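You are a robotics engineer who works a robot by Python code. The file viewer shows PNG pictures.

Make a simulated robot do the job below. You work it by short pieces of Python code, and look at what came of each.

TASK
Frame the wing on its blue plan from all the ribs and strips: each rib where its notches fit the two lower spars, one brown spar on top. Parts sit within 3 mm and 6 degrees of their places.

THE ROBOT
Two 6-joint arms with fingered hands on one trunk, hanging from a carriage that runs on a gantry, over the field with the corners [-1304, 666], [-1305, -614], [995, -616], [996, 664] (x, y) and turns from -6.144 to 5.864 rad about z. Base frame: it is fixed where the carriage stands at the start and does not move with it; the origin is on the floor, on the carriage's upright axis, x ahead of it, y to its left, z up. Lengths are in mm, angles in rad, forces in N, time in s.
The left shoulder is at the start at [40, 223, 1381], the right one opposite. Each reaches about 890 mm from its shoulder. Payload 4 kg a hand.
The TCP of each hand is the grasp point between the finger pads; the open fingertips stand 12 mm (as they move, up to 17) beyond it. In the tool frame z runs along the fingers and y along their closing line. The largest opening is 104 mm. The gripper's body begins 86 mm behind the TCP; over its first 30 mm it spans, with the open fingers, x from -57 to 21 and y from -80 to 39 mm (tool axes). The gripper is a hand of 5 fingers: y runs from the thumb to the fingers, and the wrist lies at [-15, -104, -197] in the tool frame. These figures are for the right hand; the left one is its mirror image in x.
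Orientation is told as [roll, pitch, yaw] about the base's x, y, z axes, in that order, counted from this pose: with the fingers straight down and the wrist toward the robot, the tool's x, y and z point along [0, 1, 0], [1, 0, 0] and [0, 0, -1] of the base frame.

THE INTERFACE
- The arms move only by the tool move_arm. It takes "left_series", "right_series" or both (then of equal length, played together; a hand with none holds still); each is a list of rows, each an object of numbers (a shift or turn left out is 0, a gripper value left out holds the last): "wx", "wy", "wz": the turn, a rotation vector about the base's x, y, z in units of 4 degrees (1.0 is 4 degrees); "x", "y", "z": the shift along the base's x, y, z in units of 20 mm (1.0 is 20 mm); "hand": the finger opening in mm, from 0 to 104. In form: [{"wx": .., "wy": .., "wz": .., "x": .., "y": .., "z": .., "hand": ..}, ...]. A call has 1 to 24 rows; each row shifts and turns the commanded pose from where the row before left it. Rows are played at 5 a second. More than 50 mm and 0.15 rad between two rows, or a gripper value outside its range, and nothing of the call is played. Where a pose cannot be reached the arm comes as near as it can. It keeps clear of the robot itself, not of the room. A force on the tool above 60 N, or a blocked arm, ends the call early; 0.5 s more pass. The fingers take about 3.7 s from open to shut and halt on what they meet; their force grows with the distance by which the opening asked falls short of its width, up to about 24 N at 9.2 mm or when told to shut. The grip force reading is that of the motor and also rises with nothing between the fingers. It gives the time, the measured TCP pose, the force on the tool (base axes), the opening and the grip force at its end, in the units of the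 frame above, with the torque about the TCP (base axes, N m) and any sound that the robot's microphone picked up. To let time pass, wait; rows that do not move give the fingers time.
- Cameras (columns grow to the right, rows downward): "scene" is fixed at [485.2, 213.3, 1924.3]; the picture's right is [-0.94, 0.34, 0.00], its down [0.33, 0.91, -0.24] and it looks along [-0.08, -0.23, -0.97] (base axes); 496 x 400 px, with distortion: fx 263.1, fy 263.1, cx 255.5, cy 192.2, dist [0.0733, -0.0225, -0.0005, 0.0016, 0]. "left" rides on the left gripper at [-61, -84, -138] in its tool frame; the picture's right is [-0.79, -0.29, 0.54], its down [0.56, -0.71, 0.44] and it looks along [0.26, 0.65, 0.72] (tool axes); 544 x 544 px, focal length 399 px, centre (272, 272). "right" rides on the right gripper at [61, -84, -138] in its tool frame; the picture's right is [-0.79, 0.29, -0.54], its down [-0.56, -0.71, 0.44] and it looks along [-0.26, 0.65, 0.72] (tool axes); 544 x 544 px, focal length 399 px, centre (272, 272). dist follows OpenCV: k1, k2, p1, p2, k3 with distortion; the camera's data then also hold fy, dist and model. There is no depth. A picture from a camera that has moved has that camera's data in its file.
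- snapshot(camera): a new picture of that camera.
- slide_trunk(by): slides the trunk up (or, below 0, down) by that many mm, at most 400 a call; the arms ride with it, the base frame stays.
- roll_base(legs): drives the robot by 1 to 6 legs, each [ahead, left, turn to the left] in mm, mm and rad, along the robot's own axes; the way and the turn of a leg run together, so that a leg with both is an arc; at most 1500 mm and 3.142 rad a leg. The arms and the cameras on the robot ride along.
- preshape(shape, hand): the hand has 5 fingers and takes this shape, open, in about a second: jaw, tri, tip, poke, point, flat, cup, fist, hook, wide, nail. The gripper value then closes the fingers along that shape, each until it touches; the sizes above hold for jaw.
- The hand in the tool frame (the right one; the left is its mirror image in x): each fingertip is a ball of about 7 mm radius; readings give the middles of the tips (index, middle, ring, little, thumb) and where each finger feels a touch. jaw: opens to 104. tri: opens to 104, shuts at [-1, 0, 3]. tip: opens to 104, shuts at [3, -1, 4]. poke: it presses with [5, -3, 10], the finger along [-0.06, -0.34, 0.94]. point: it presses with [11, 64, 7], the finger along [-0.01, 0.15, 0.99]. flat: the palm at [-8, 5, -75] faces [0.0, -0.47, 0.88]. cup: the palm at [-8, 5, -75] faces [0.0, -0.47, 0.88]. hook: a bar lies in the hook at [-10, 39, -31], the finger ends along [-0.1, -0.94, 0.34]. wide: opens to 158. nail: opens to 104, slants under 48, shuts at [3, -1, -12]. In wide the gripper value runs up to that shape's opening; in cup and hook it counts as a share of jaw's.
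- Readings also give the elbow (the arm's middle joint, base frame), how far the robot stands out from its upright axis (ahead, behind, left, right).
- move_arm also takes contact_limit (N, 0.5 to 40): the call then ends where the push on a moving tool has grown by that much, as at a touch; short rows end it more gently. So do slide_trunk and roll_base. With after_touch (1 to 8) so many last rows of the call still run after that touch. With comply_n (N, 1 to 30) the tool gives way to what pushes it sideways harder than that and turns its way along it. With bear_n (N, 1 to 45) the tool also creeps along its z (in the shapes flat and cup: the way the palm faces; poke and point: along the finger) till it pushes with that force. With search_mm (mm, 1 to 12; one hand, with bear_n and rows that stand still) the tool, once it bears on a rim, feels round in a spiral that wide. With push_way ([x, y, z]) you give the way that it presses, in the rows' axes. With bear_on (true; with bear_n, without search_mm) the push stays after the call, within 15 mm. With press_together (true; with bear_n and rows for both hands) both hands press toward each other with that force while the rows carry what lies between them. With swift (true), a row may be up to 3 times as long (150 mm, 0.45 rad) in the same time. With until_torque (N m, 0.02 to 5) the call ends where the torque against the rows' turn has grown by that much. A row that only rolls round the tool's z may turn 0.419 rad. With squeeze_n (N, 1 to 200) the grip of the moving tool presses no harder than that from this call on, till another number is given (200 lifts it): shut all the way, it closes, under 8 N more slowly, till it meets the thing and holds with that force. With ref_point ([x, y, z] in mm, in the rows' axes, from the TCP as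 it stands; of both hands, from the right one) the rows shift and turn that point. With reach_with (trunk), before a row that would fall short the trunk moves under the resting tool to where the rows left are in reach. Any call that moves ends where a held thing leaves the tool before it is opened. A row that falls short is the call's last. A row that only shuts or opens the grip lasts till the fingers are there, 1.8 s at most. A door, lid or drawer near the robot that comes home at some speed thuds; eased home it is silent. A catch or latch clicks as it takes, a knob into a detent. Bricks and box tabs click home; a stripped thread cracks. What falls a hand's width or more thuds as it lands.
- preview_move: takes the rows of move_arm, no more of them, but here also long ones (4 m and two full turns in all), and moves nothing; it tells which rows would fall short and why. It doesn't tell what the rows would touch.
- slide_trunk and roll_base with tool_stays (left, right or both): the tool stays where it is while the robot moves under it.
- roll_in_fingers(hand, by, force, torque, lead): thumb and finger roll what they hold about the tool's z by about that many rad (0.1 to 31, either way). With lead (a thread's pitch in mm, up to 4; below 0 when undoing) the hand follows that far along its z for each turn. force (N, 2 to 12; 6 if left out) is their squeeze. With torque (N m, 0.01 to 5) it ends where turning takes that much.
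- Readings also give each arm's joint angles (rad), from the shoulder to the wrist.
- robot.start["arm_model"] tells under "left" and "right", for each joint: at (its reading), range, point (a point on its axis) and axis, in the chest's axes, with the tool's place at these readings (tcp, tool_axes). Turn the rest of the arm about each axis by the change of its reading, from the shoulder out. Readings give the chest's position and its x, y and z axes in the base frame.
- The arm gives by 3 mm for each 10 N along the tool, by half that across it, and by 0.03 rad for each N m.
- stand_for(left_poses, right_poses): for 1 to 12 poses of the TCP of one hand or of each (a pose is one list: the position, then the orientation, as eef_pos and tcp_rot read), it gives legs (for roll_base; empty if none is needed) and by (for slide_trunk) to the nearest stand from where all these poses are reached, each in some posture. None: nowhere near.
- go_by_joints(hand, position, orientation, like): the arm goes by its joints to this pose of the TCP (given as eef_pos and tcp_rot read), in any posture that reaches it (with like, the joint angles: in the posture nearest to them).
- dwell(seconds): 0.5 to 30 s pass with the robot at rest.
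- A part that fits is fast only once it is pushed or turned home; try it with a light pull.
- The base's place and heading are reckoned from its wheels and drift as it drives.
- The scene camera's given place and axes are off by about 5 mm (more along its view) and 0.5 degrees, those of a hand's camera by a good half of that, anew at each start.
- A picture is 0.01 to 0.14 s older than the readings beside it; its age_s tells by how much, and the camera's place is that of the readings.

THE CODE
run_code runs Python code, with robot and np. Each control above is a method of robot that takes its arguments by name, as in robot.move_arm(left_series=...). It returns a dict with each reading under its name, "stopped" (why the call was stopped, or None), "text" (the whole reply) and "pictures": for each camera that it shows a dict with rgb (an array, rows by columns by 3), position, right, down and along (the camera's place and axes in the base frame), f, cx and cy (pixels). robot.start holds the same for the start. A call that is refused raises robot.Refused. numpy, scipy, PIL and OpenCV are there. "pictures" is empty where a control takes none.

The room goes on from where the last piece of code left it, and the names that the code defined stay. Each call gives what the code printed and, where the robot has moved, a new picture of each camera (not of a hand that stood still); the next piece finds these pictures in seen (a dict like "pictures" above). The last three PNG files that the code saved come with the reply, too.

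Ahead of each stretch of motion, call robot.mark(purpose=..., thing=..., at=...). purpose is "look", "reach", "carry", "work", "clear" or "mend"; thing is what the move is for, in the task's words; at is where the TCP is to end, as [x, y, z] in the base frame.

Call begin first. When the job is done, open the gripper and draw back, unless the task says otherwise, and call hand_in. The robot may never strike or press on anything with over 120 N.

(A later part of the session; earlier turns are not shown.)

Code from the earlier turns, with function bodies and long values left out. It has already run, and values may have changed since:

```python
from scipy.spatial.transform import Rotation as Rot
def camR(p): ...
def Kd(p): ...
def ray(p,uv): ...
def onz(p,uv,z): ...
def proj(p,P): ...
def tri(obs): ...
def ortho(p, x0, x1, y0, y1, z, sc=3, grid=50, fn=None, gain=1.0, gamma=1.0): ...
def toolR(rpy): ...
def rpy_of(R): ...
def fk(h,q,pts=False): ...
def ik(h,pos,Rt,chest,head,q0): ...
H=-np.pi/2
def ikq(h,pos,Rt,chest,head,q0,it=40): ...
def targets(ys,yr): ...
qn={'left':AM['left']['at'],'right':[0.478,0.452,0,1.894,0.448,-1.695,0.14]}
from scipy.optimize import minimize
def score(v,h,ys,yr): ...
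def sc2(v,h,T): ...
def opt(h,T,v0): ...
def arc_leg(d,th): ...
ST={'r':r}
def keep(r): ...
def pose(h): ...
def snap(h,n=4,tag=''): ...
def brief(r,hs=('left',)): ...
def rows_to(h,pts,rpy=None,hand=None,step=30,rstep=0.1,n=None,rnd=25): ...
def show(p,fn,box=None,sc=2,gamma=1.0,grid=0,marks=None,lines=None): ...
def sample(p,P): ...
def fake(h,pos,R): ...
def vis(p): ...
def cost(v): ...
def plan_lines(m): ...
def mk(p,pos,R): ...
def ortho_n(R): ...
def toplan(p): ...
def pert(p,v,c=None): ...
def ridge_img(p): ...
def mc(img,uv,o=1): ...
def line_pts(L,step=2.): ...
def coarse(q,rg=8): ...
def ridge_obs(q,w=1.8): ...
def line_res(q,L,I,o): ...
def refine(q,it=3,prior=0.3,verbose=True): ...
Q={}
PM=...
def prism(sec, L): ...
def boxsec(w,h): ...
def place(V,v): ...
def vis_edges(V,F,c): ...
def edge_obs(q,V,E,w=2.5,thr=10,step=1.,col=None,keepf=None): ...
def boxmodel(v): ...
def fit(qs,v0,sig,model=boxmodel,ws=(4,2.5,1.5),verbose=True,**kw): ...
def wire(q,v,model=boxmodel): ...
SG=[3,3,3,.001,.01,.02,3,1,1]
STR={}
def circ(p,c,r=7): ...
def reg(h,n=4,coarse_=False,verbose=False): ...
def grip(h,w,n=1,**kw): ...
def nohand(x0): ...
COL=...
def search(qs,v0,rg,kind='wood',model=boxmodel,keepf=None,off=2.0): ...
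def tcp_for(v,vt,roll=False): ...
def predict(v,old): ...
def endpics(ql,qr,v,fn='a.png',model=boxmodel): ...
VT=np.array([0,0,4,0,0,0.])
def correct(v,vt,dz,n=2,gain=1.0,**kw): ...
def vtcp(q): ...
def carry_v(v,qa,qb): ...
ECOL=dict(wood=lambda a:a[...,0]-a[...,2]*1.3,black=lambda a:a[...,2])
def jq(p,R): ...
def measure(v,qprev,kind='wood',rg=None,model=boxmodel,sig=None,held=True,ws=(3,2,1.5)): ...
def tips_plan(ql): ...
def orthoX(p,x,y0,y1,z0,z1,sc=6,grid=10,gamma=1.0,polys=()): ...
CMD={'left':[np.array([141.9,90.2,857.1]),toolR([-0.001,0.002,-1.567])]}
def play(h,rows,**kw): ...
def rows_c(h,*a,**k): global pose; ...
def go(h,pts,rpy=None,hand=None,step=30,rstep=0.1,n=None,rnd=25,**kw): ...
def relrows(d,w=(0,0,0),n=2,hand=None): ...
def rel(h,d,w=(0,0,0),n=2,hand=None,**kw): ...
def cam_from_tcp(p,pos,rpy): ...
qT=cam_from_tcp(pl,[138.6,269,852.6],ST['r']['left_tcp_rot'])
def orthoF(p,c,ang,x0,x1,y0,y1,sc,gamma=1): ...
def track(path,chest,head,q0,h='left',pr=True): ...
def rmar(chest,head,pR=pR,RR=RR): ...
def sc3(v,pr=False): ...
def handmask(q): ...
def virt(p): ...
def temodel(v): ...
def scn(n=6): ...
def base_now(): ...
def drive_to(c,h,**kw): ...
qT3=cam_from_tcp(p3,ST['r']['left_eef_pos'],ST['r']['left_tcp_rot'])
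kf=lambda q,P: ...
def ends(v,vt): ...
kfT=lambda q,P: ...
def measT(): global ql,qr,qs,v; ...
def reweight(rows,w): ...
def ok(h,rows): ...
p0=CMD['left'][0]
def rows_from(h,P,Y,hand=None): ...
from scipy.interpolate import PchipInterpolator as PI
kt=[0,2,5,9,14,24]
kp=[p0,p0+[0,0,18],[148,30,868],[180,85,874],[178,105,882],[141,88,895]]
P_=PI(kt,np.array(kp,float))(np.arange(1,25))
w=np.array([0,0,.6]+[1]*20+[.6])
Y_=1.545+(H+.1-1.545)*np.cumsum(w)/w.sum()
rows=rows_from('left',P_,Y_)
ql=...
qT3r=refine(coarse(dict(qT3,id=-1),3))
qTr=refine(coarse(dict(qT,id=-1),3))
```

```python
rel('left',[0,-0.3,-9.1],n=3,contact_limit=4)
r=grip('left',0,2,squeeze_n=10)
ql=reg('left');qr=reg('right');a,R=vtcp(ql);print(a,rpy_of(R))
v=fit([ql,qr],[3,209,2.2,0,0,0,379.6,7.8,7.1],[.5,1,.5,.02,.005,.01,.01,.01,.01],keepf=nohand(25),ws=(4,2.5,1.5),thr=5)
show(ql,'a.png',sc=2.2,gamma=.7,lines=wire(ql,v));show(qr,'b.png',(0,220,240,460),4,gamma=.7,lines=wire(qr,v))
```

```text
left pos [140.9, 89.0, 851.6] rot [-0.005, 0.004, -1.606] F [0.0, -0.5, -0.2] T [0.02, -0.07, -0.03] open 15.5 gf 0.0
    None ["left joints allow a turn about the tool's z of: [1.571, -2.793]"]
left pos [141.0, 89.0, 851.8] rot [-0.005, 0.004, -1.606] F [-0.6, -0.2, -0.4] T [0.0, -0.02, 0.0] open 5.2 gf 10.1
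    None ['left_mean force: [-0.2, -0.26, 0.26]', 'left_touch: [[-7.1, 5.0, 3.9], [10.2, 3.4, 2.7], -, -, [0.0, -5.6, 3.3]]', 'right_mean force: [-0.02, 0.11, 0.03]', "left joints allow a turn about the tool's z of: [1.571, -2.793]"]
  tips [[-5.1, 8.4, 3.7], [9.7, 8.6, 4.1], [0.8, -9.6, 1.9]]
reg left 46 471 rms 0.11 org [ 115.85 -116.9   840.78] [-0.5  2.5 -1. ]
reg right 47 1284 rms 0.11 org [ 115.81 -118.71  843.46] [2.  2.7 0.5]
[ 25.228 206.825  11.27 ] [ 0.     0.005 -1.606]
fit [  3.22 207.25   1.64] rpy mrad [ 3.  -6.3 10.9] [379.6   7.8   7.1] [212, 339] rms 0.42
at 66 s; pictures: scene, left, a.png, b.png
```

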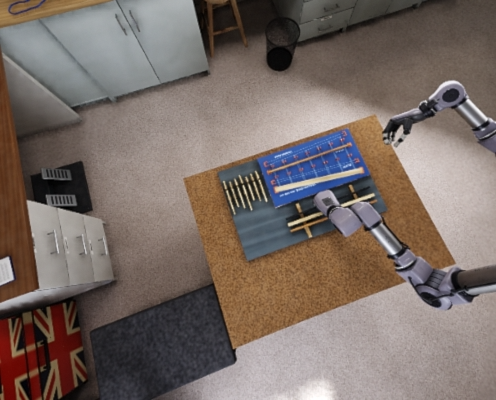

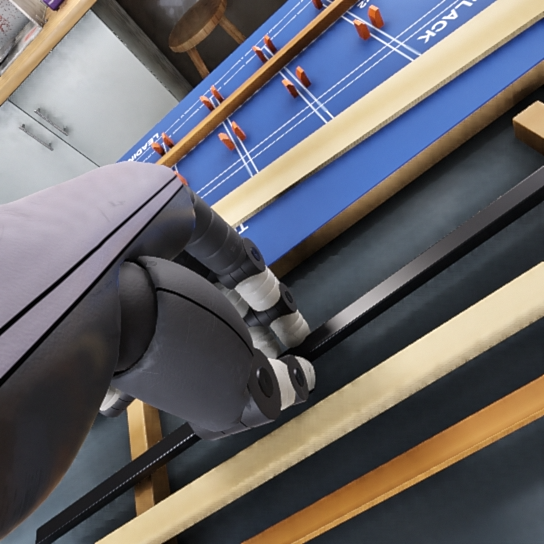

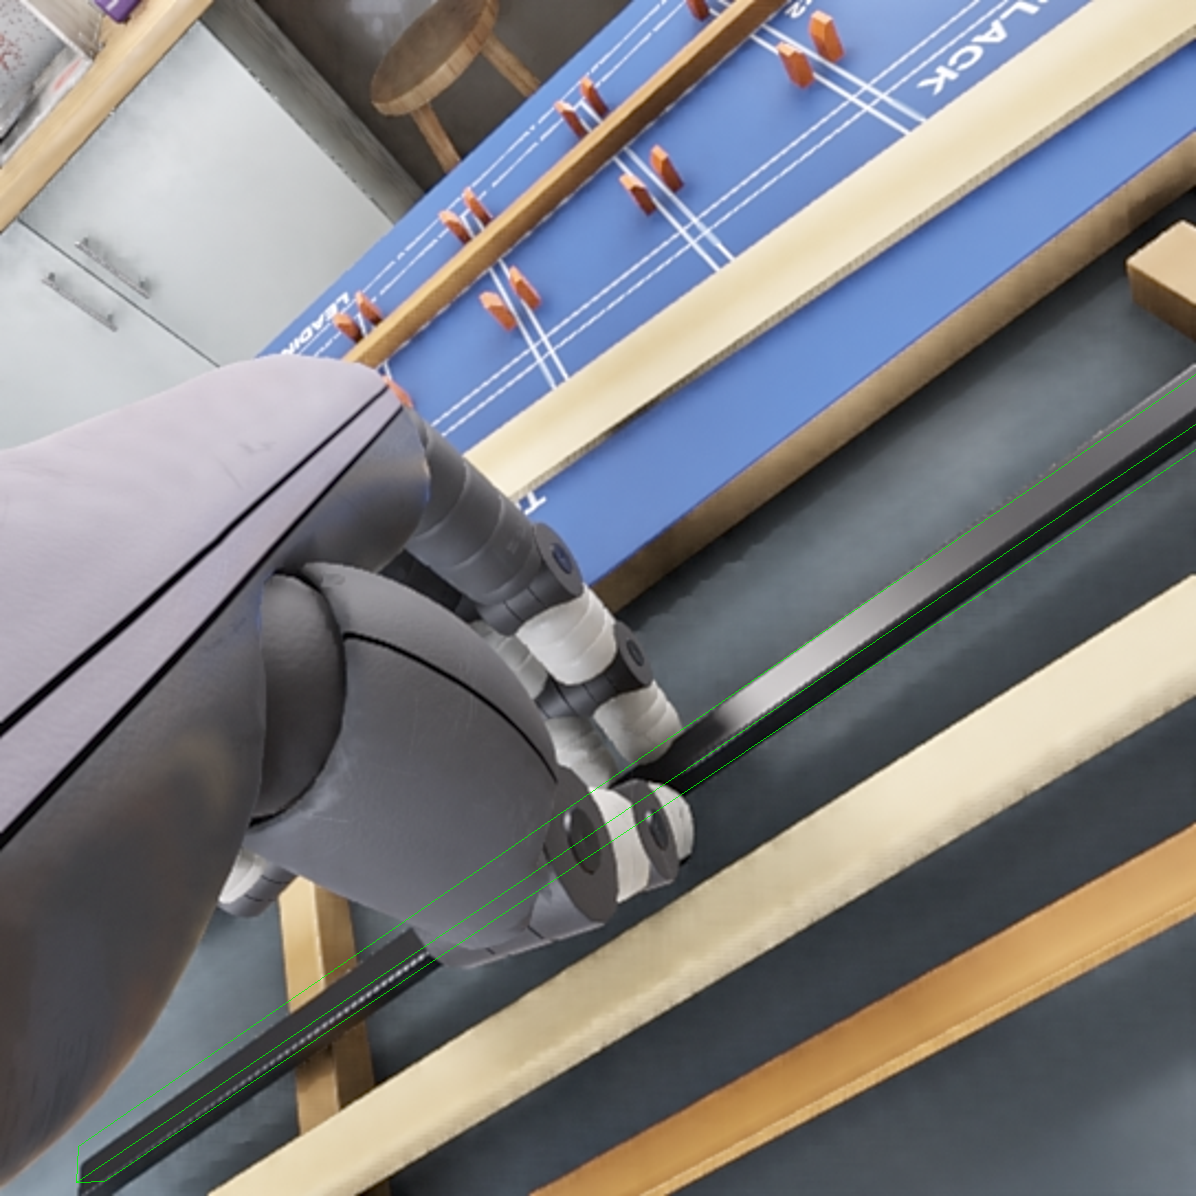

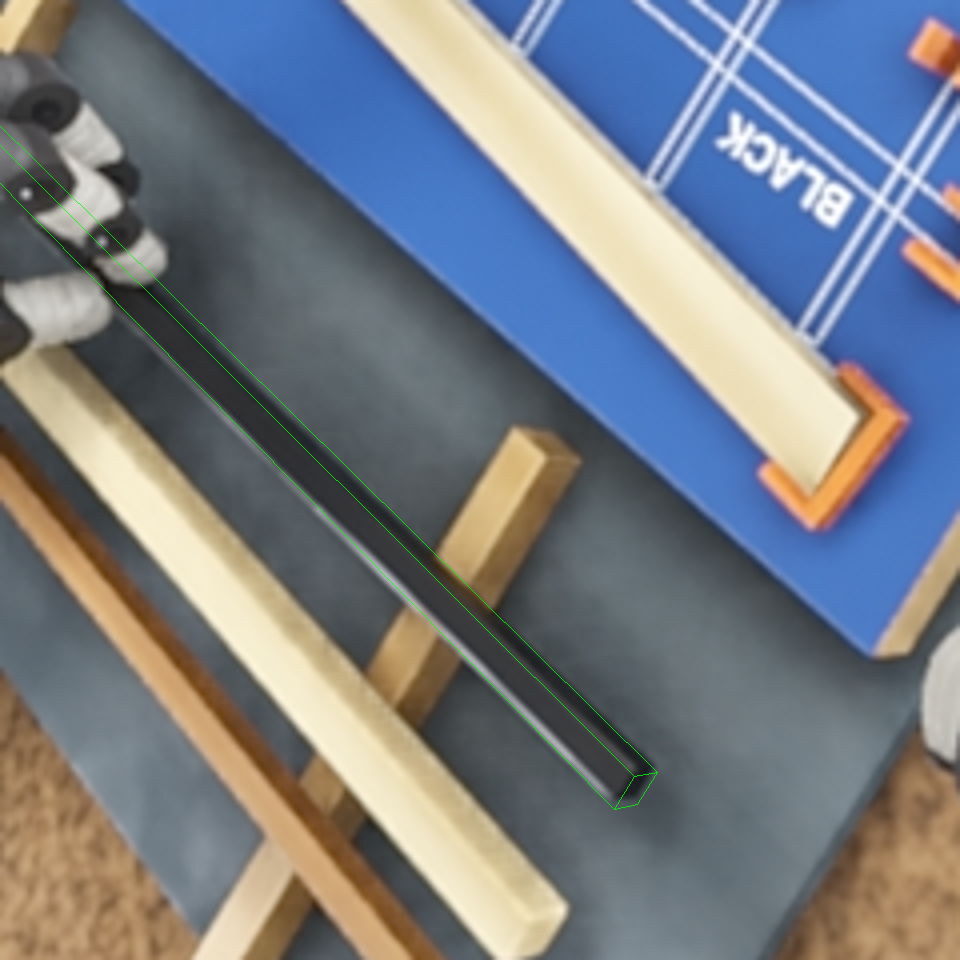

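```python
v=fit([ql,qr],[3,208.4,2.4,0,0.003,0.016,379.6,7.8,7.1],[.2,1,.5,.02,.005,.01,.01,.01,.01],keepf=nohand(25),ws=(2.5,1.5),thr=5)
VK=np.array([0,PM['rc'],3.0,0,0,np.arctan(PM['rs'])])
def delta_for(v,vt,ql):
    a,R=vtcp(ql);b=np.array(vt[3:6],float);b[0]=v[3]
    dR=Rot.from_euler('xyz',b).as_matrix()@Rot.from_euler('xyz',v[3:6]).as_matrix().T
    return np.array(vt[:3])+dR@(a-v[:3])-a,dR
d,dR=delta_for(v,VK+[0,0,9,0,0,0],ql);p0,Ra=CMD['left'];pt=p0+d;print(pt,rpy_of(dR@Ra))
robot.mark(purpose='carry',thing='black lower spar',at=[float(x) for x in pt-[0,0,7]])
go('left',[p0+[0,0,32],[pt[0],pt[1],883],pt],dR@Ra,step=18,rnd=18)
ECOL['black']=lambda a:a[...,2]-0.7*a[...,0]
COL['black']=lambda a:np.clip((35-(a[...,2]-a[...,0]))/20,0,1)*np.clip((20-(a[...,0]-a[...,2]))/10,0,1)
v,ql,qr=measure(v,ql,'black',rg=(0,1.5,1.5,0,.012,.012));e=ends(v,VK);endpics(ql,qr,v)
```

```text
fit [  3.03 208.41   2.48] rpy mrad [-19.5   1.6  26.2] [379.6   7.8   7.1] [356, 316] rms 0.26
[137.674 -58.893 860.459] [ 0.002  0.    -1.709]
left pos [138.9, -57.5, 860.2] rot [-0.004, 0.008, -1.71] F [-1.4, -0.1, -0.8] T [0.04, 0.01, -0.03] open 5.1 gf 10.0
    None ['left_touch: [[-7.5, 4.2, 3.8], [9.4, 2.6, 2.8], -, -, [-0.4, -4.5, 3.0]]', "left joints allow a turn about the tool's z of: [1.396, -1.047]"]
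reg left 48 379 rms 0.17 org [ 117.25 -117.61  840.49] [-2.3  1.8 -2.7]
reg right 49 735 rms 0.13 org [ 115.78 -118.47  843.67] [1.7 2.9 0.4]
  vtcp [21.66 59.46 20.5 ] [    1.3     9.5 -1709.4]
fit [-0.33 63.   10.74] rpy mrad [ 54.1 -10.6 -78.3] [379.6    7.79   7.1 ] [333, 347] rms 0.26
  end errors root [-0.31  0.14  5.74] tip [-0.33 -0.37  9.75]
at 69 s; pictures: scene, left, a.png
```

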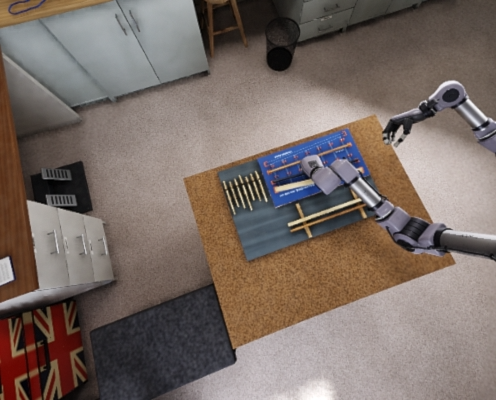

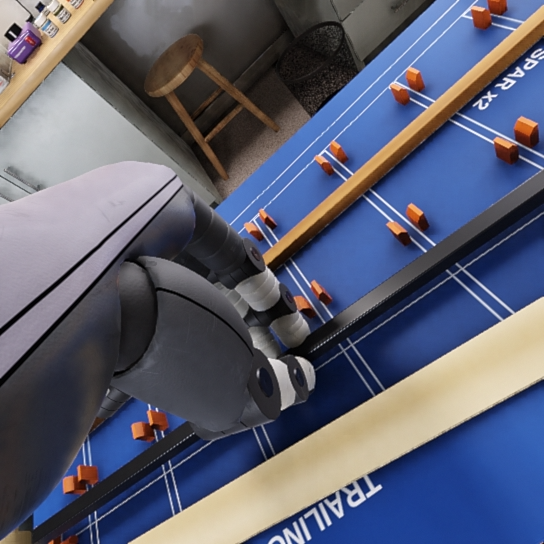

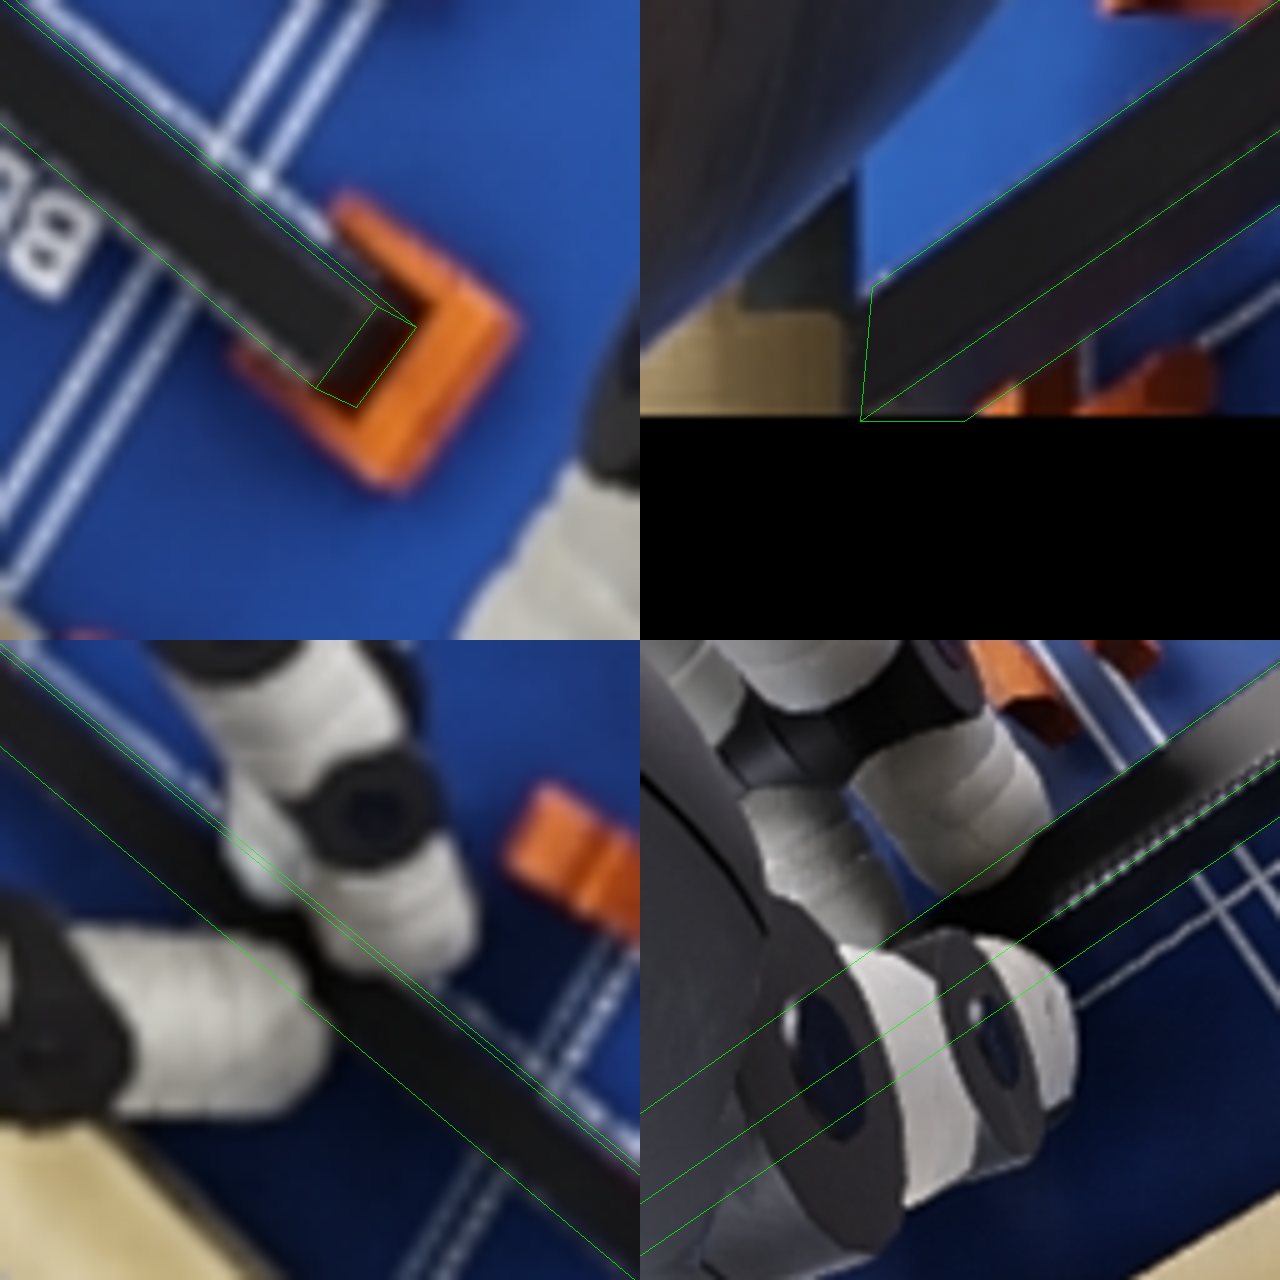

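```python
rel('left',[0.3,0,-7.5],[0,0.007,0],n=7,contact_limit=2.5)
v,ql,qr=measure(v,ql,'black',rg=(0,1,1,0,.008,.008));e=ends(v,VK);endpics(ql,qr,v)
```

```text
left pos [138.0, -58.5, 855.5] rot [-0.015, 0.0, -1.713] F [-0.9, 0.0, 0.1] T [0.04, 0.01, 0.0] open 4.8 gf 9.7
    stopped in row 7 (left hand): the force on the tool changed by as much as was asked; the commanded pose now lies on the row's line, as far along as the tool got ['left_touch: [[-6.7, 3.8, 3.9], [9.9, 3.1, 2.8], -, -, [0.0, -4.8, 2.8]]', "left joints allow a turn about the tool's z of: [1.396, -1.047]", "stopped in row 7 (left hand): the force on the tool changed by as much as was asked; the commanded pose now lies on the row's line, as far along as the tool got"]
reg left 50 354 rms 0.17 org [ 117.05 -116.78  840.89] [-1.5  1.7 -0.6]
reg right 51 736 rms 0.13 org [ 115.72 -118.58  843.71] [1.8 2.8 0.5]
  vtcp [22.4  58.79 14.52] [   -8.7     3.3 -1709.3]
fit [ 0.26 62.81  5.44] rpy mrad [170.5  -3.9 -75.7] [379.6    7.79   7.1 ] [177, 360] rms 0.23
  end errors root [ 0.28 -0.49  1.7 ] tip [ 0.27 -0.03  3.18]
at 71 s; pictures: scene, left, a.png
```

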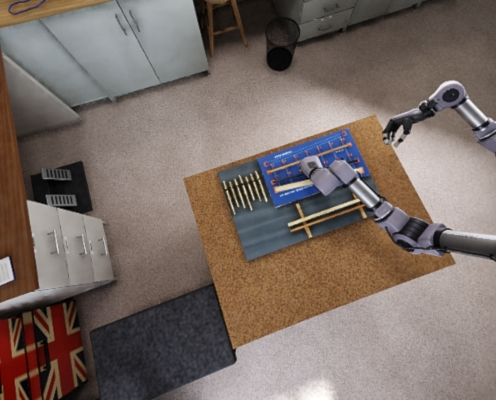

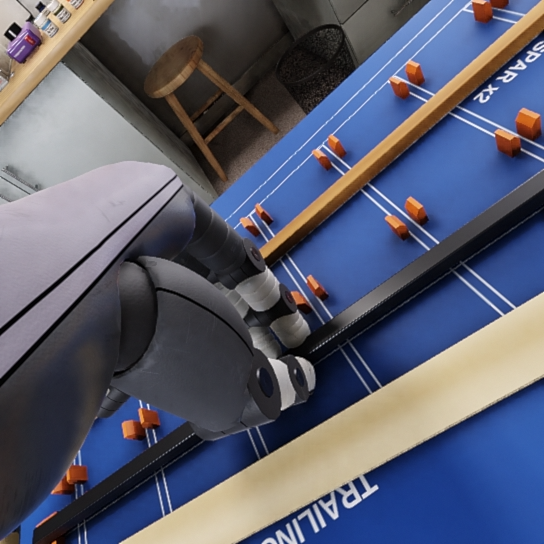

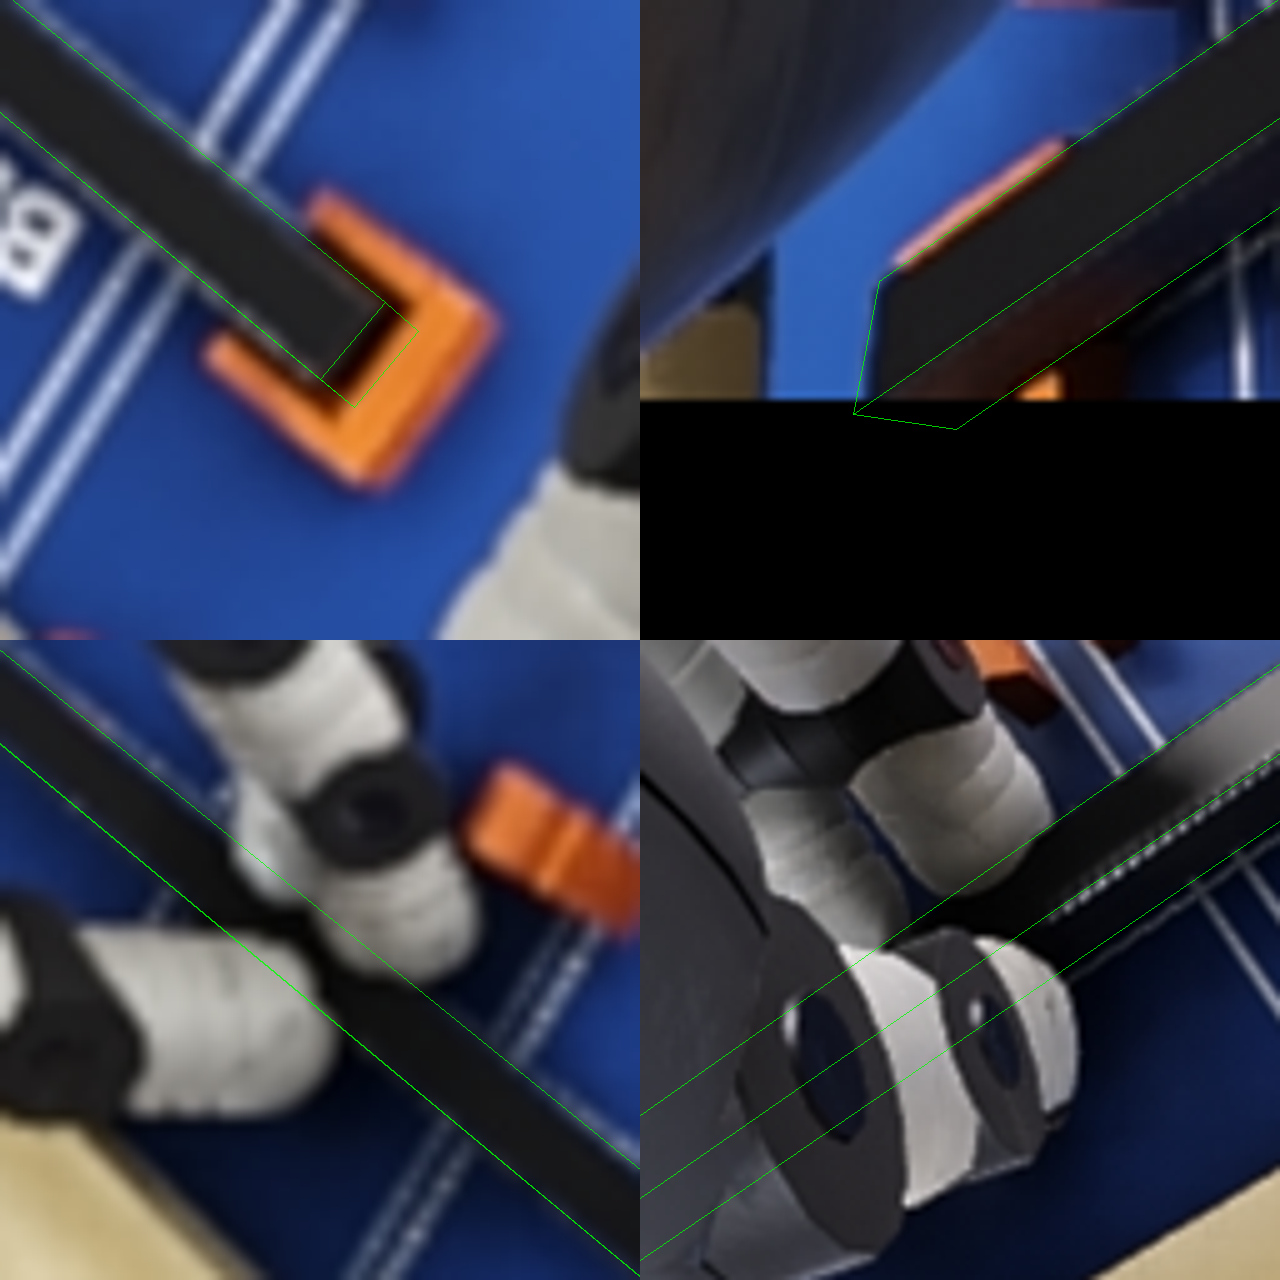

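```python
robot.mark(purpose='clear',thing='black lower spar',at=[138,-58,890])
r=grip('left',13,1)
v,ql,qr=measure(np.r_[VK,379.6,7.8,7.1],ql,'black',held=False,sig=[.5,1,1,.001,.01,.01,.01,.01,.01]);e=ends(v,VK);endpics(ql,qr,v)
```

```text
left pos [138.2, -58.4, 855.6] rot [-0.015, 0.0, -1.713] F [0.9, 0.2, 0.9] T [-0.01, -0.02, -0.05] open 12.7 gf 0.1
    None ['left_mean force: [0.05, 0.2, 0.62]', 'left_touch: [[-12.6, 18.9, 0.3], -, -, -, -]', 'right_mean force: [-0.18, 0.19, 0.17]', "left joints allow a turn about the tool's z of: [1.396, -1.047]"]
  tips [[-7.2, 11.6, 4.2], [10.1, 12.1, 4.4], [-0.2, -14.9, 3.2]]
reg left 52 365 rms 0.18 org [ 117.04 -116.73  840.88] [-1.5  1.7 -0.4]
reg right 53 734 rms 0.13 org [ 115.76 -118.53  843.71] [1.9 2.8 0.5]
  vtcp [22.63 58.92 14.65] [   -8.4     3.3 -1709.4]
fit [-0.01 63.28  4.44] rpy mrad [  0.1  -0.7 -75.8] [379.6   7.8   7.1] [202, 371] rms 0.36
  end errors root [-0.02 -0.03  1.3 ] tip [-0.02  0.41  1.57]
at 72 s; pictures: scene, left, a.png
```

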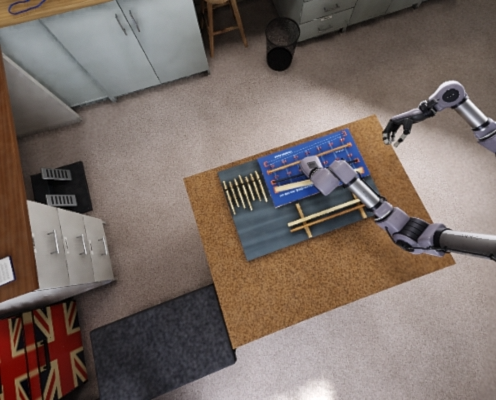

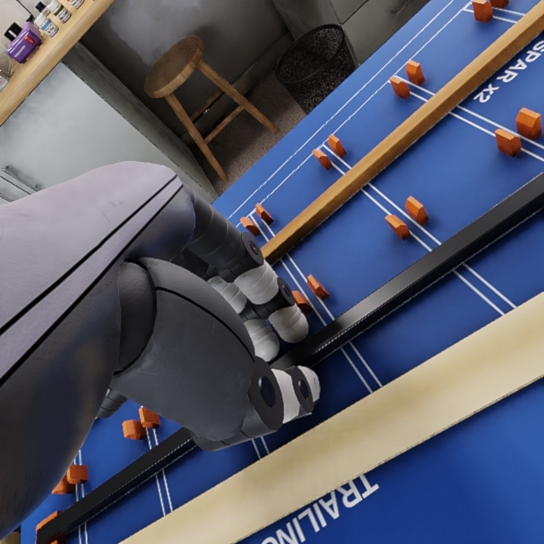

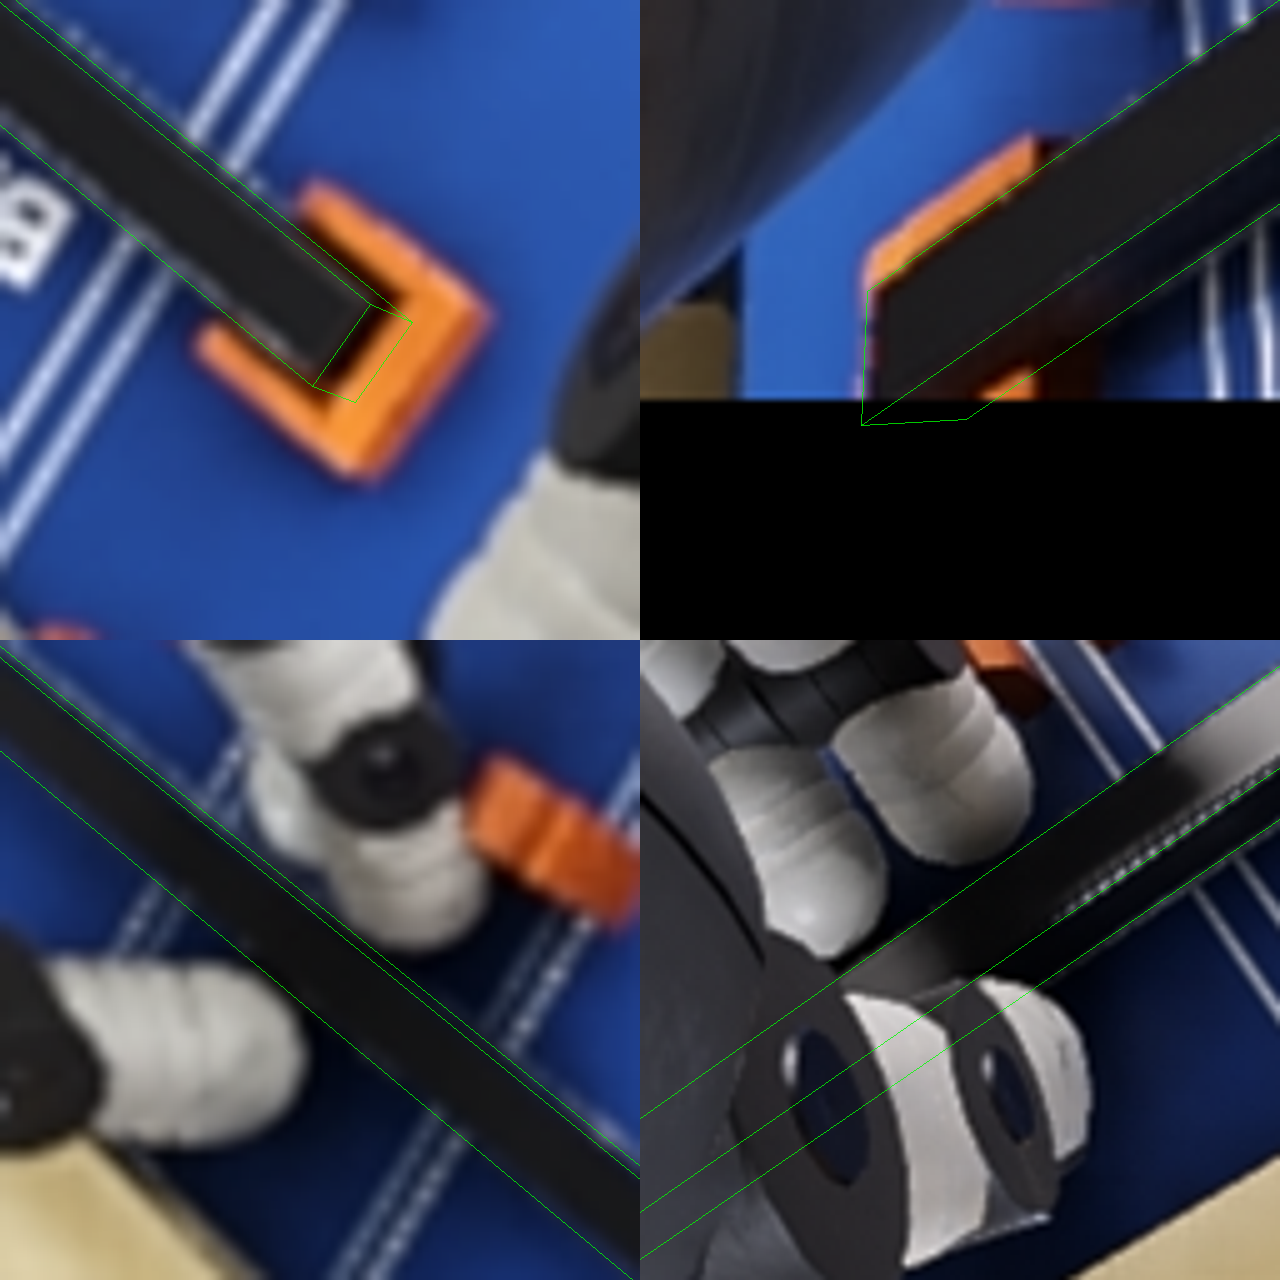

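```python
def sc4(v,T,pr=False):
    c=np.array([v[0]*100,v[1]*100,v[3]*100 if len(v)>3 else 1381]);hd=v[2]/4;w=9
    for p,y in T:
        q,m,P=ikq('left',p,toolR([0,0,y]),c,hd,qn['left'],30);m=min(m,q[1]+0.22+0.15*min(q[0]-0.4,0),-q[5]-0.25)
        if pr: print('   ',p,round(y,2),q.round(2),round(m,2))
        w=min(w,m)
    return -w
for yaw,v0 in ((2*H-.04,[1.2,5.3,-2.05*4]),(-.04,[-.85,5.1,-1.95*4])):
    TB=[((500,-85,856),yaw),((500,-85,900),yaw),((-50,-100,866),yaw),((-50,-100,900),yaw)]
    TC=[((140,148,851),H),((140,148,895),H),((140,-118,895),H),((140,-165,855),H)]
    for T in (TB,TB+TC):
        v0=np.array(v0);o=minimize(sc4,v0,args=(T,),method='Nelder-Mead',options=dict(maxfev=250,initial_simplex=np.vstack([v0,v0+0.5*np.eye(3)])))
        print(yaw,o.x*[100,100,.25],-o.fun,'right',rmar(np.r_[o.x[:2]*100,1381],o.x[2]/4));sc4(o.x,T,True)
```

```text
-3.181592653589793 [186.542 556.304  -2.36 ] 0.41506244679187737 right (np.float64(-2.201981426342801), array([ 1.132, -0.378,  0.   ,  0.3  ,  0.341, -1.585, -0.108]))
    (500, -85, 856) -3.18 [-0.27  1.14  0.    0.87  2.13 -1.18 -1.86] 0.42
    (500, -85, 900) -3.18 [-0.54  1.34  0.    1.02  2.44 -1.07 -1.87] 0.42
    (-50, -100, 866) -3.18 [ 0.67  0.2   0.    0.87  0.71 -1.19 -1.06] 0.42
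    (-50, -100, 900) -3.18 [ 0.64  0.21  0.    1.02  0.69 -1.29 -0.98] 0.43
-3.181592653589793 [244.017 610.223  -2.614] 0.05667307615341316 right (np.float64(-3.4326389340692645), array([ 1.133, -0.501,  0.   ,  0.3  ,  0.237, -1.535,  0.077]))
    (500, -85, 856) -3.18 [-0.34  1.15  0.    0.51  2.36 -1.25 -2.02] 0.06
    (500, -85, 900) -3.18 [-0.76  1.33  0.    0.74  2.8  -1.13 -2.05] 0.06
    (-50, -100, 866) -3.18 [ 0.79  0.44  0.    0.53  0.9  -1.05 -1.16] 0.08
    (-50, -100, 900) -3.18 [ 0.69  0.47  0.    0.81  0.88 -1.16 -1.  ] 0.35
    (140, 148, 851) -1.57 [-0.35 -0.04  0.    1.91 -0.61 -1.25  1.13] 0.07
    (140, 148, 895) -1.57 [-0.34 -0.05  0.    2.05 -0.6  -1.37  1.04] 0.06
    (140, -118, 895) -1.57 [ 0.05  0.57  0.    1.47  0.   -1.21  1.1 ] 0.74
    (140, -165, 855) -1.57 [ 0.21  0.54  0.    1.12 -0.02 -1.    1.03] 0.67
-0.04 [-72.093 554.935  -2.135] 0.2115730389847595 right (np.float64(-1.3825657863915222), array([ 1.056, -0.501,  0.   ,  0.3  ,  0.362, -1.44 ,  0.093]))
    (500, -85, 856) -0.04 [ 0.14  0.86  0.    0.66  0.25 -1.11  1.7 ] 0.21
    (500, -85, 900) -0.04 [-0.05  0.98  0.    0.94  0.41 -1.26  1.79] 0.49
    (-50, -100, 866) -0.04 [ 0.68 -0.01  0.    0.66 -0.56 -1.68  2.14] 0.21
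    (-50, -100, 900) -0.04 [ 0.65 -0.01  0.    0.82 -0.57 -1.79  2.07] 0.21
-0.04 [-72.093 554.935  -2.135] 0.2115730389847595 right (np.float64(-1.3825657863915222), array([ 1.056, -0.501,  0.   ,  0.3  ,  0.362, -1.44 ,  0.093]))
    (500, -85, 856) -0.04 [ 0.14  0.86  0.    0.66  0.25 -1.11  1.7 ] 0.21
    (500, -85, 900) -0.04 [-0.05  0.98  0.    0.94  0.41 -1.26  1.79] 0.49
    (-50, -100, 866) -0.04 [ 0.68 -0.01  0.    0.66 -0.56 -1.68  2.14] 0.21
    (-50, -100, 900) -0.04 [ 0.65 -0.01  0.    0.82 -0.57 -1.79  2.07] 0.21
    (140, 148, 851) -1.57 [-0.8   0.38  0.    2.09 -0.31 -0.85  1.06] 0.35
    (140, 148, 895) -1.57 [-0.87  0.5   0.    2.24 -0.27 -0.96  1.13] 0.27
    (140, -118, 895) -1.57 [-0.08  0.64  0.    1.62  0.23 -1.01  0.72] 0.76
    (140, -165, 855) -1.57 [ 0.12  0.55  0.    1.29  0.22 -0.88  0.55] 0.63
at 72 s; pictures: none, as the robot has not moved
```

```python
STAND_S=base_now();RPOSE=pose('right');print(STAND_S)
TB=[((500,-85,856),2*H-.04),((500,-85,900),2*H-.04),((-50,-100,866),2*H-.04),((-50,-100,900),2*H-.04),((200,-100,900),2*H-.04)]
sc4([1.65,5.6,-2.25*4],TB,True)
r=go('left',CMD['left'][0]+[0,0,62],[0,0,-1.71],step=16)
ql=reg('left');qr=reg('right')
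vk=fit([ql,qr,Q[52]],np.r_[VK,379.6,7.8,7.1],[.5,1,1,.001,.01,.01,.01,.3,1],ws=(2.5,1.5),col=ECOL['black'],keepf=nohand(22));ends(vk,VK)
vb=fit([ql,qr,Q[52]],np.r_[VT,379.6,7.8,7.1],[.5,1,1,.001,.01,.01,.01,.3,1],ws=(2.5,1.5),col=ECOL['wood'],keepf=nohand(22));ends(vb,VT)
show(ql,'a.png',sc=2.4);show(qr,'b.png',(0,20,380,400),sc=3.4)
```

```text
(array([-307.3,  339.5, 1380.4]), np.float64(-1.1361325903646795))
    (500, -85, 856) -3.18 [ 0.13  1.01  0.    0.7   1.75 -1.38 -1.86] 0.25
    (500, -85, 900) -3.18 [-0.11  1.16  0.    0.96  1.97 -1.28 -1.74] 0.5
    (-50, -100, 866) -3.18 [ 0.79  0.11  0.    0.67  0.67 -1.16 -1.18] 0.22
    (-50, -100, 900) -3.18 [ 0.73  0.11  0.    0.88  0.64 -1.28 -1.08] 0.33
    (200, -100, 900) -3.18 [ 0.25  0.65  0.    1.39  1.19 -1.35 -1.07] 0.65
left pos [137.1, -57.6, 915.9] rot [0.007, 0.004, -1.71] F [-0.5, 0.0, 0.5] T [0.01, 0.02, -0.02] open 14.0 gf 0.0
    None ["left joints allow a turn about the tool's z of: [1.92, -0.873]"]
reg left 54 464 rms 0.15 org [ 117.63 -116.3   840.99] [-2.7  1.1 -2.1]
reg right 55 806 rms 0.12 org [ 115.79 -118.32  843.8 ] [1.4 3.3 0.3]
fit [-0.04 62.92  4.15] rpy mrad [  0.2  -0.3 -75.9] [379.6    6.94   8.03] [181, 377, 206] rms 0.28
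  end errors root [-0.02 -0.37  1.1 ] tip [-0.02  0.03  1.2 ]
fit [-0.    0.13  3.95] rpy mrad [ 0.  -1.9  2.1] [379.6    7.94   7.01] [350, 378, 327] rms 0.15
  end errors root [-0.   -0.26 -0.4 ] tip [-0.    0.53  0.31]
at 74 s; pictures: scene, left, a.png, b.png
```

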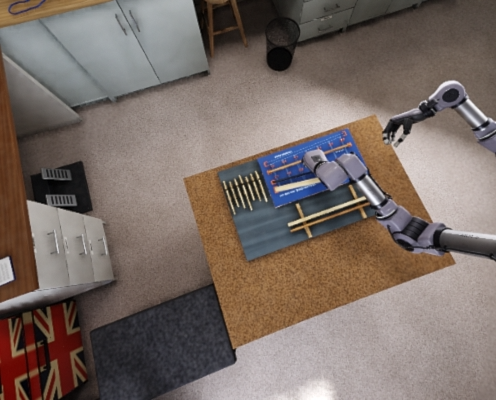

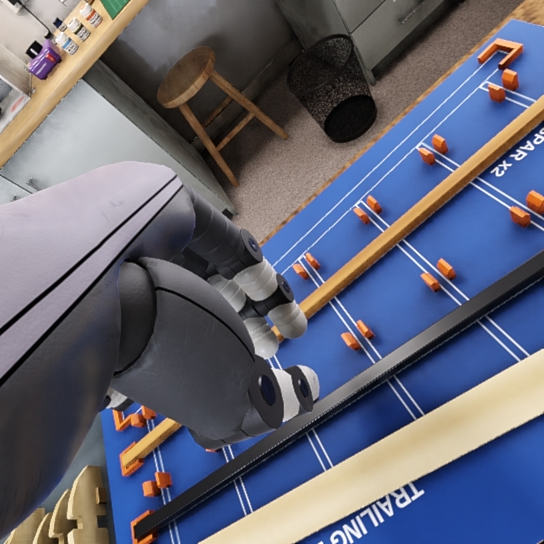

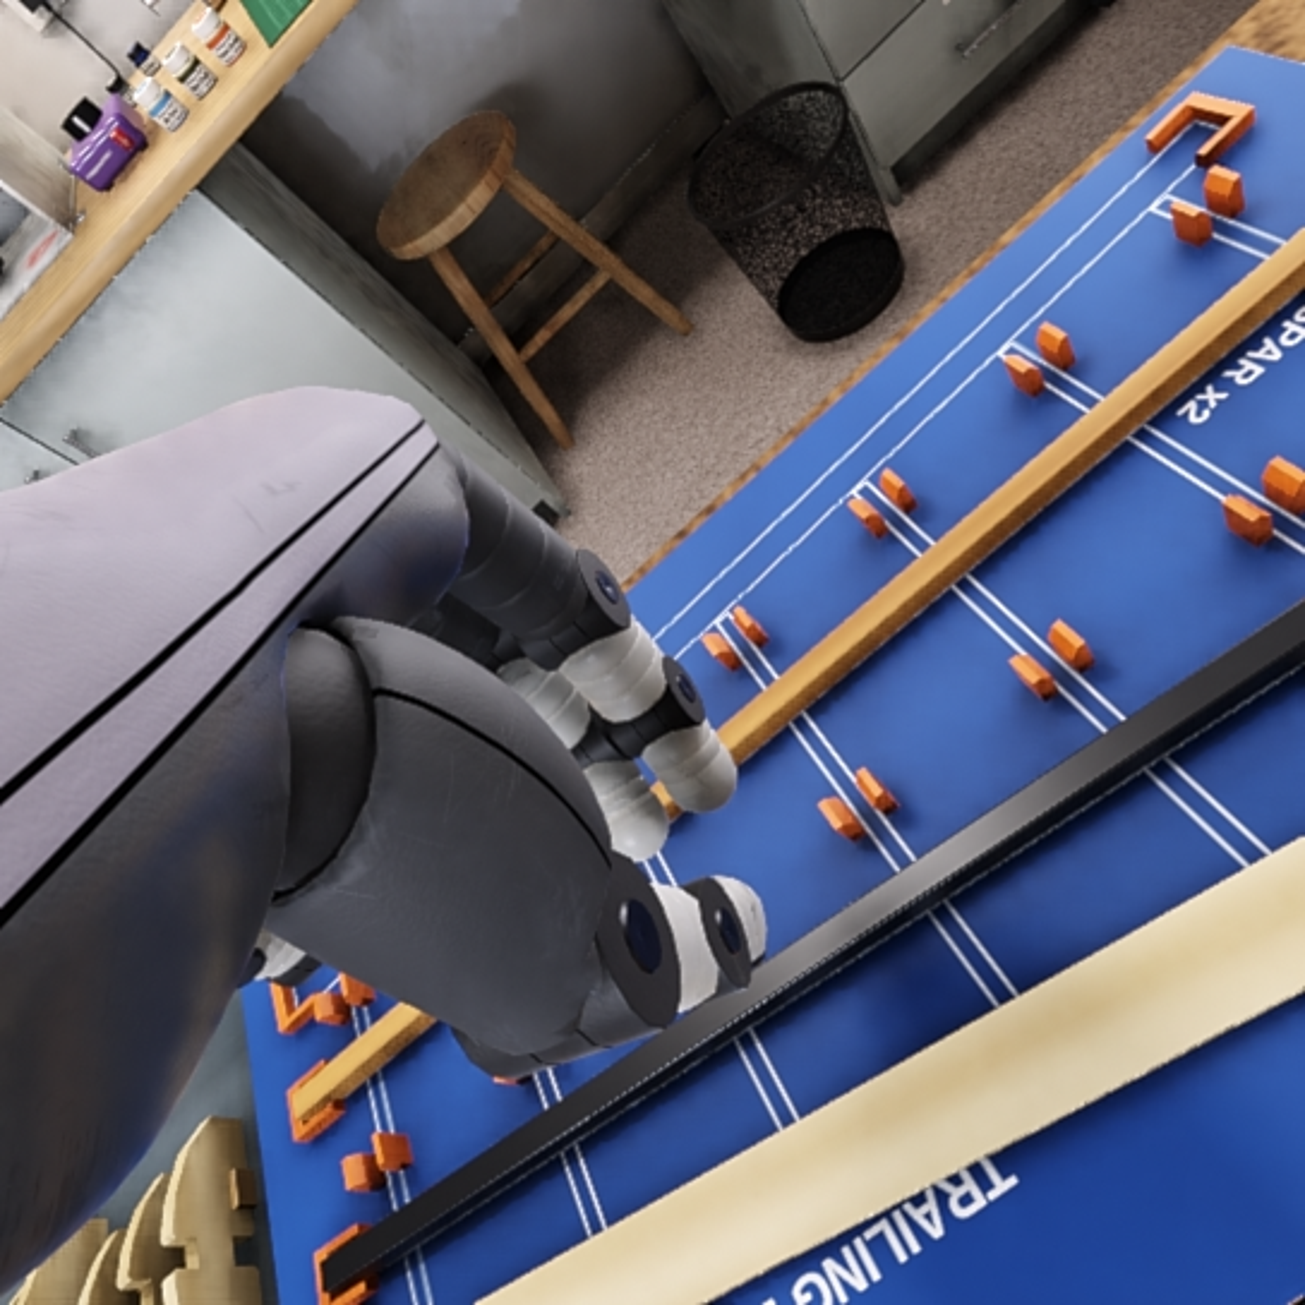

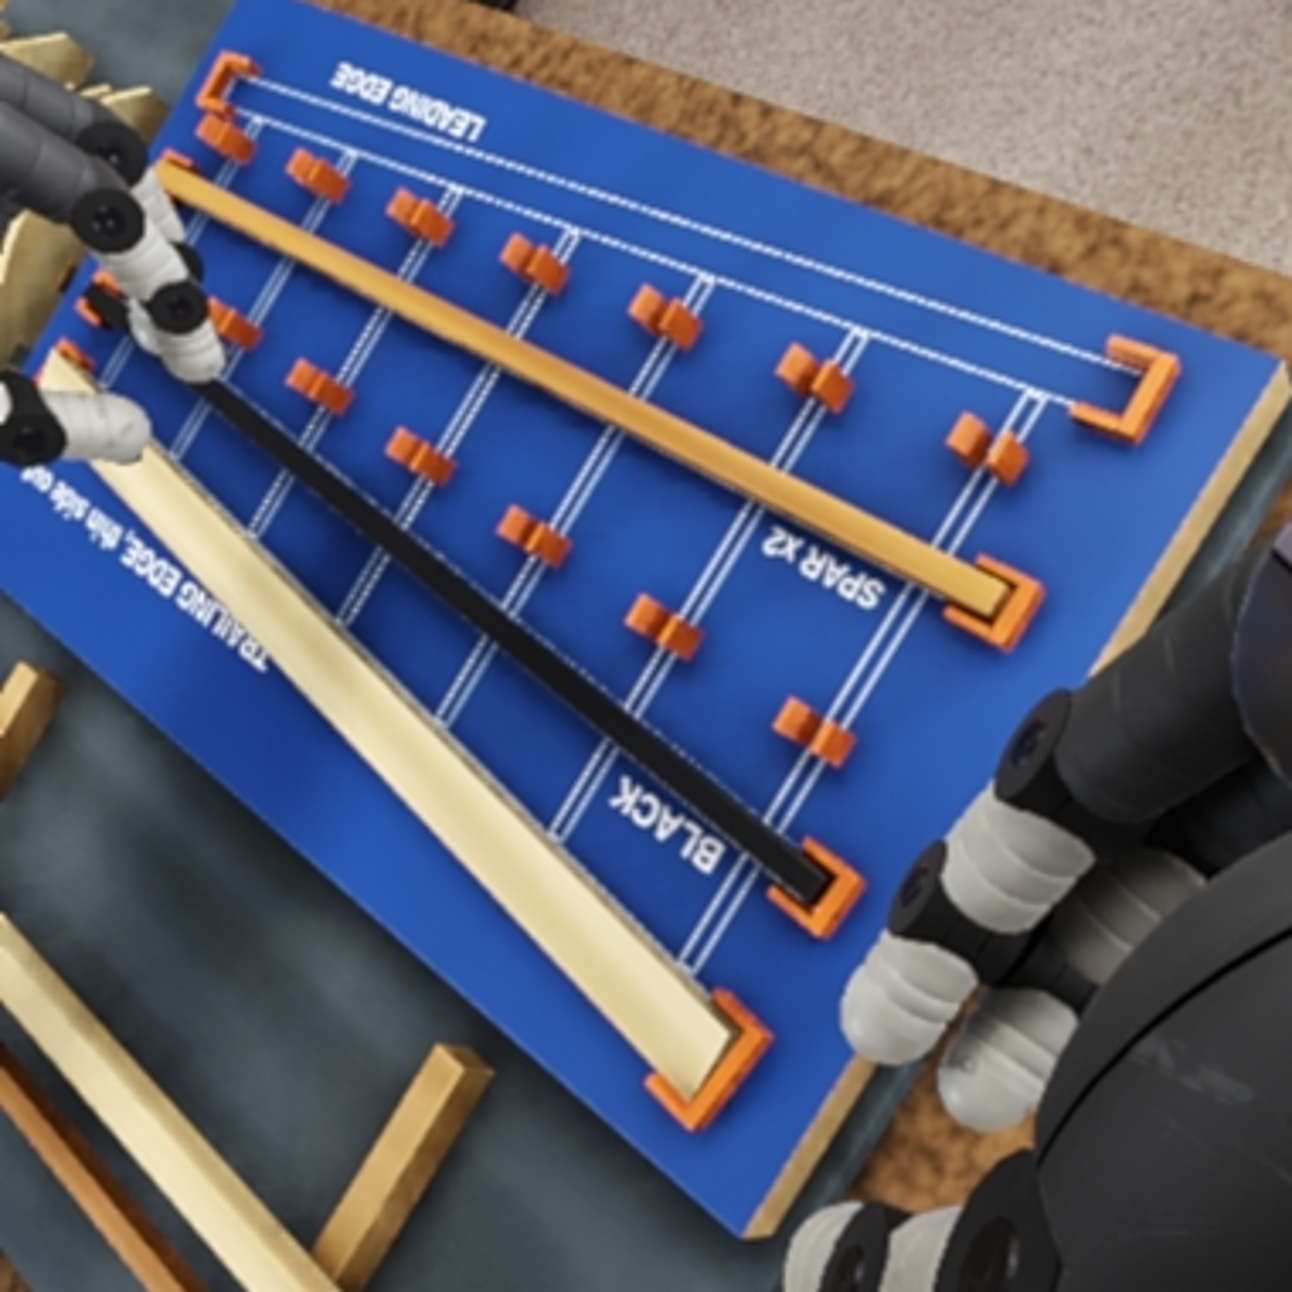

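```python
robot.mark(purpose='reach',thing='rib',at=[500,-82,858])
r=drive_to(np.array([170,550,1381.]),-2.28)
ql=reg('left',coarse_=True);qr=reg('right',coarse_=True)
rows=rows_c('left',[440,-80,925],[0,0,2*H-.04],hand=14,step=32)
if ok('left',rows):
    play('left',rows);ql=reg('left',coarse_=True);a,R=vtcp(ql);print(a,rpy_of(R),CMD['left'][0]-a)
    show(ql,'a.png',sc=2.4);show(qr,'b.png',sc=2)
```

```text
left pos [-9.0, -22.0, 917.0] rot [0.007, 0.005, -2.856] F [-0.4, 0.3, 0.1] T [0.02, 0.0, 0.01] open 14.0 gf 0.1
right pos [-112.5, 262.4, 961.6] rot [0.904, 0.581, -2.201] F [-0.8, 0.2, 1.2] T [-0.01, 0.03, -0.06] open 19.8 gf 0.0
    None ['cut short: leg 1']
(array([ 167.2,  547. , 1381.7]), np.float64(-2.2813857626297467))
reg left 56 188 rms 0.18 org [ 117.72 -115.49  840.11] [ 0.6  0.3 -1.3]
reg right 57 79 rms 0.23 org [ 110.54 -119.49  851.28] [24.1 -5.9 13. ]
every row is in reach
left pos [439.7, -79.9, 925.1] rot [-0.001, -0.005, 3.105] F [1.0, 0.4, -0.4] T [-0.02, -0.02, -0.01] open 15.0 gf 0.0
    None ["left joints allow a turn about the tool's z of: [1.222, -0.175]"]
reg left 58 263 rms 0.64 org [ 120.28 -102.37  843.18] [ 1.4 -2.7  1.4]
[320.235  23.623  82.122] [ 0.001 -0.006  3.103] [ 119.765 -103.623  842.878]
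at 81 s; pictures: scene, right, left, a.png, b.png
```

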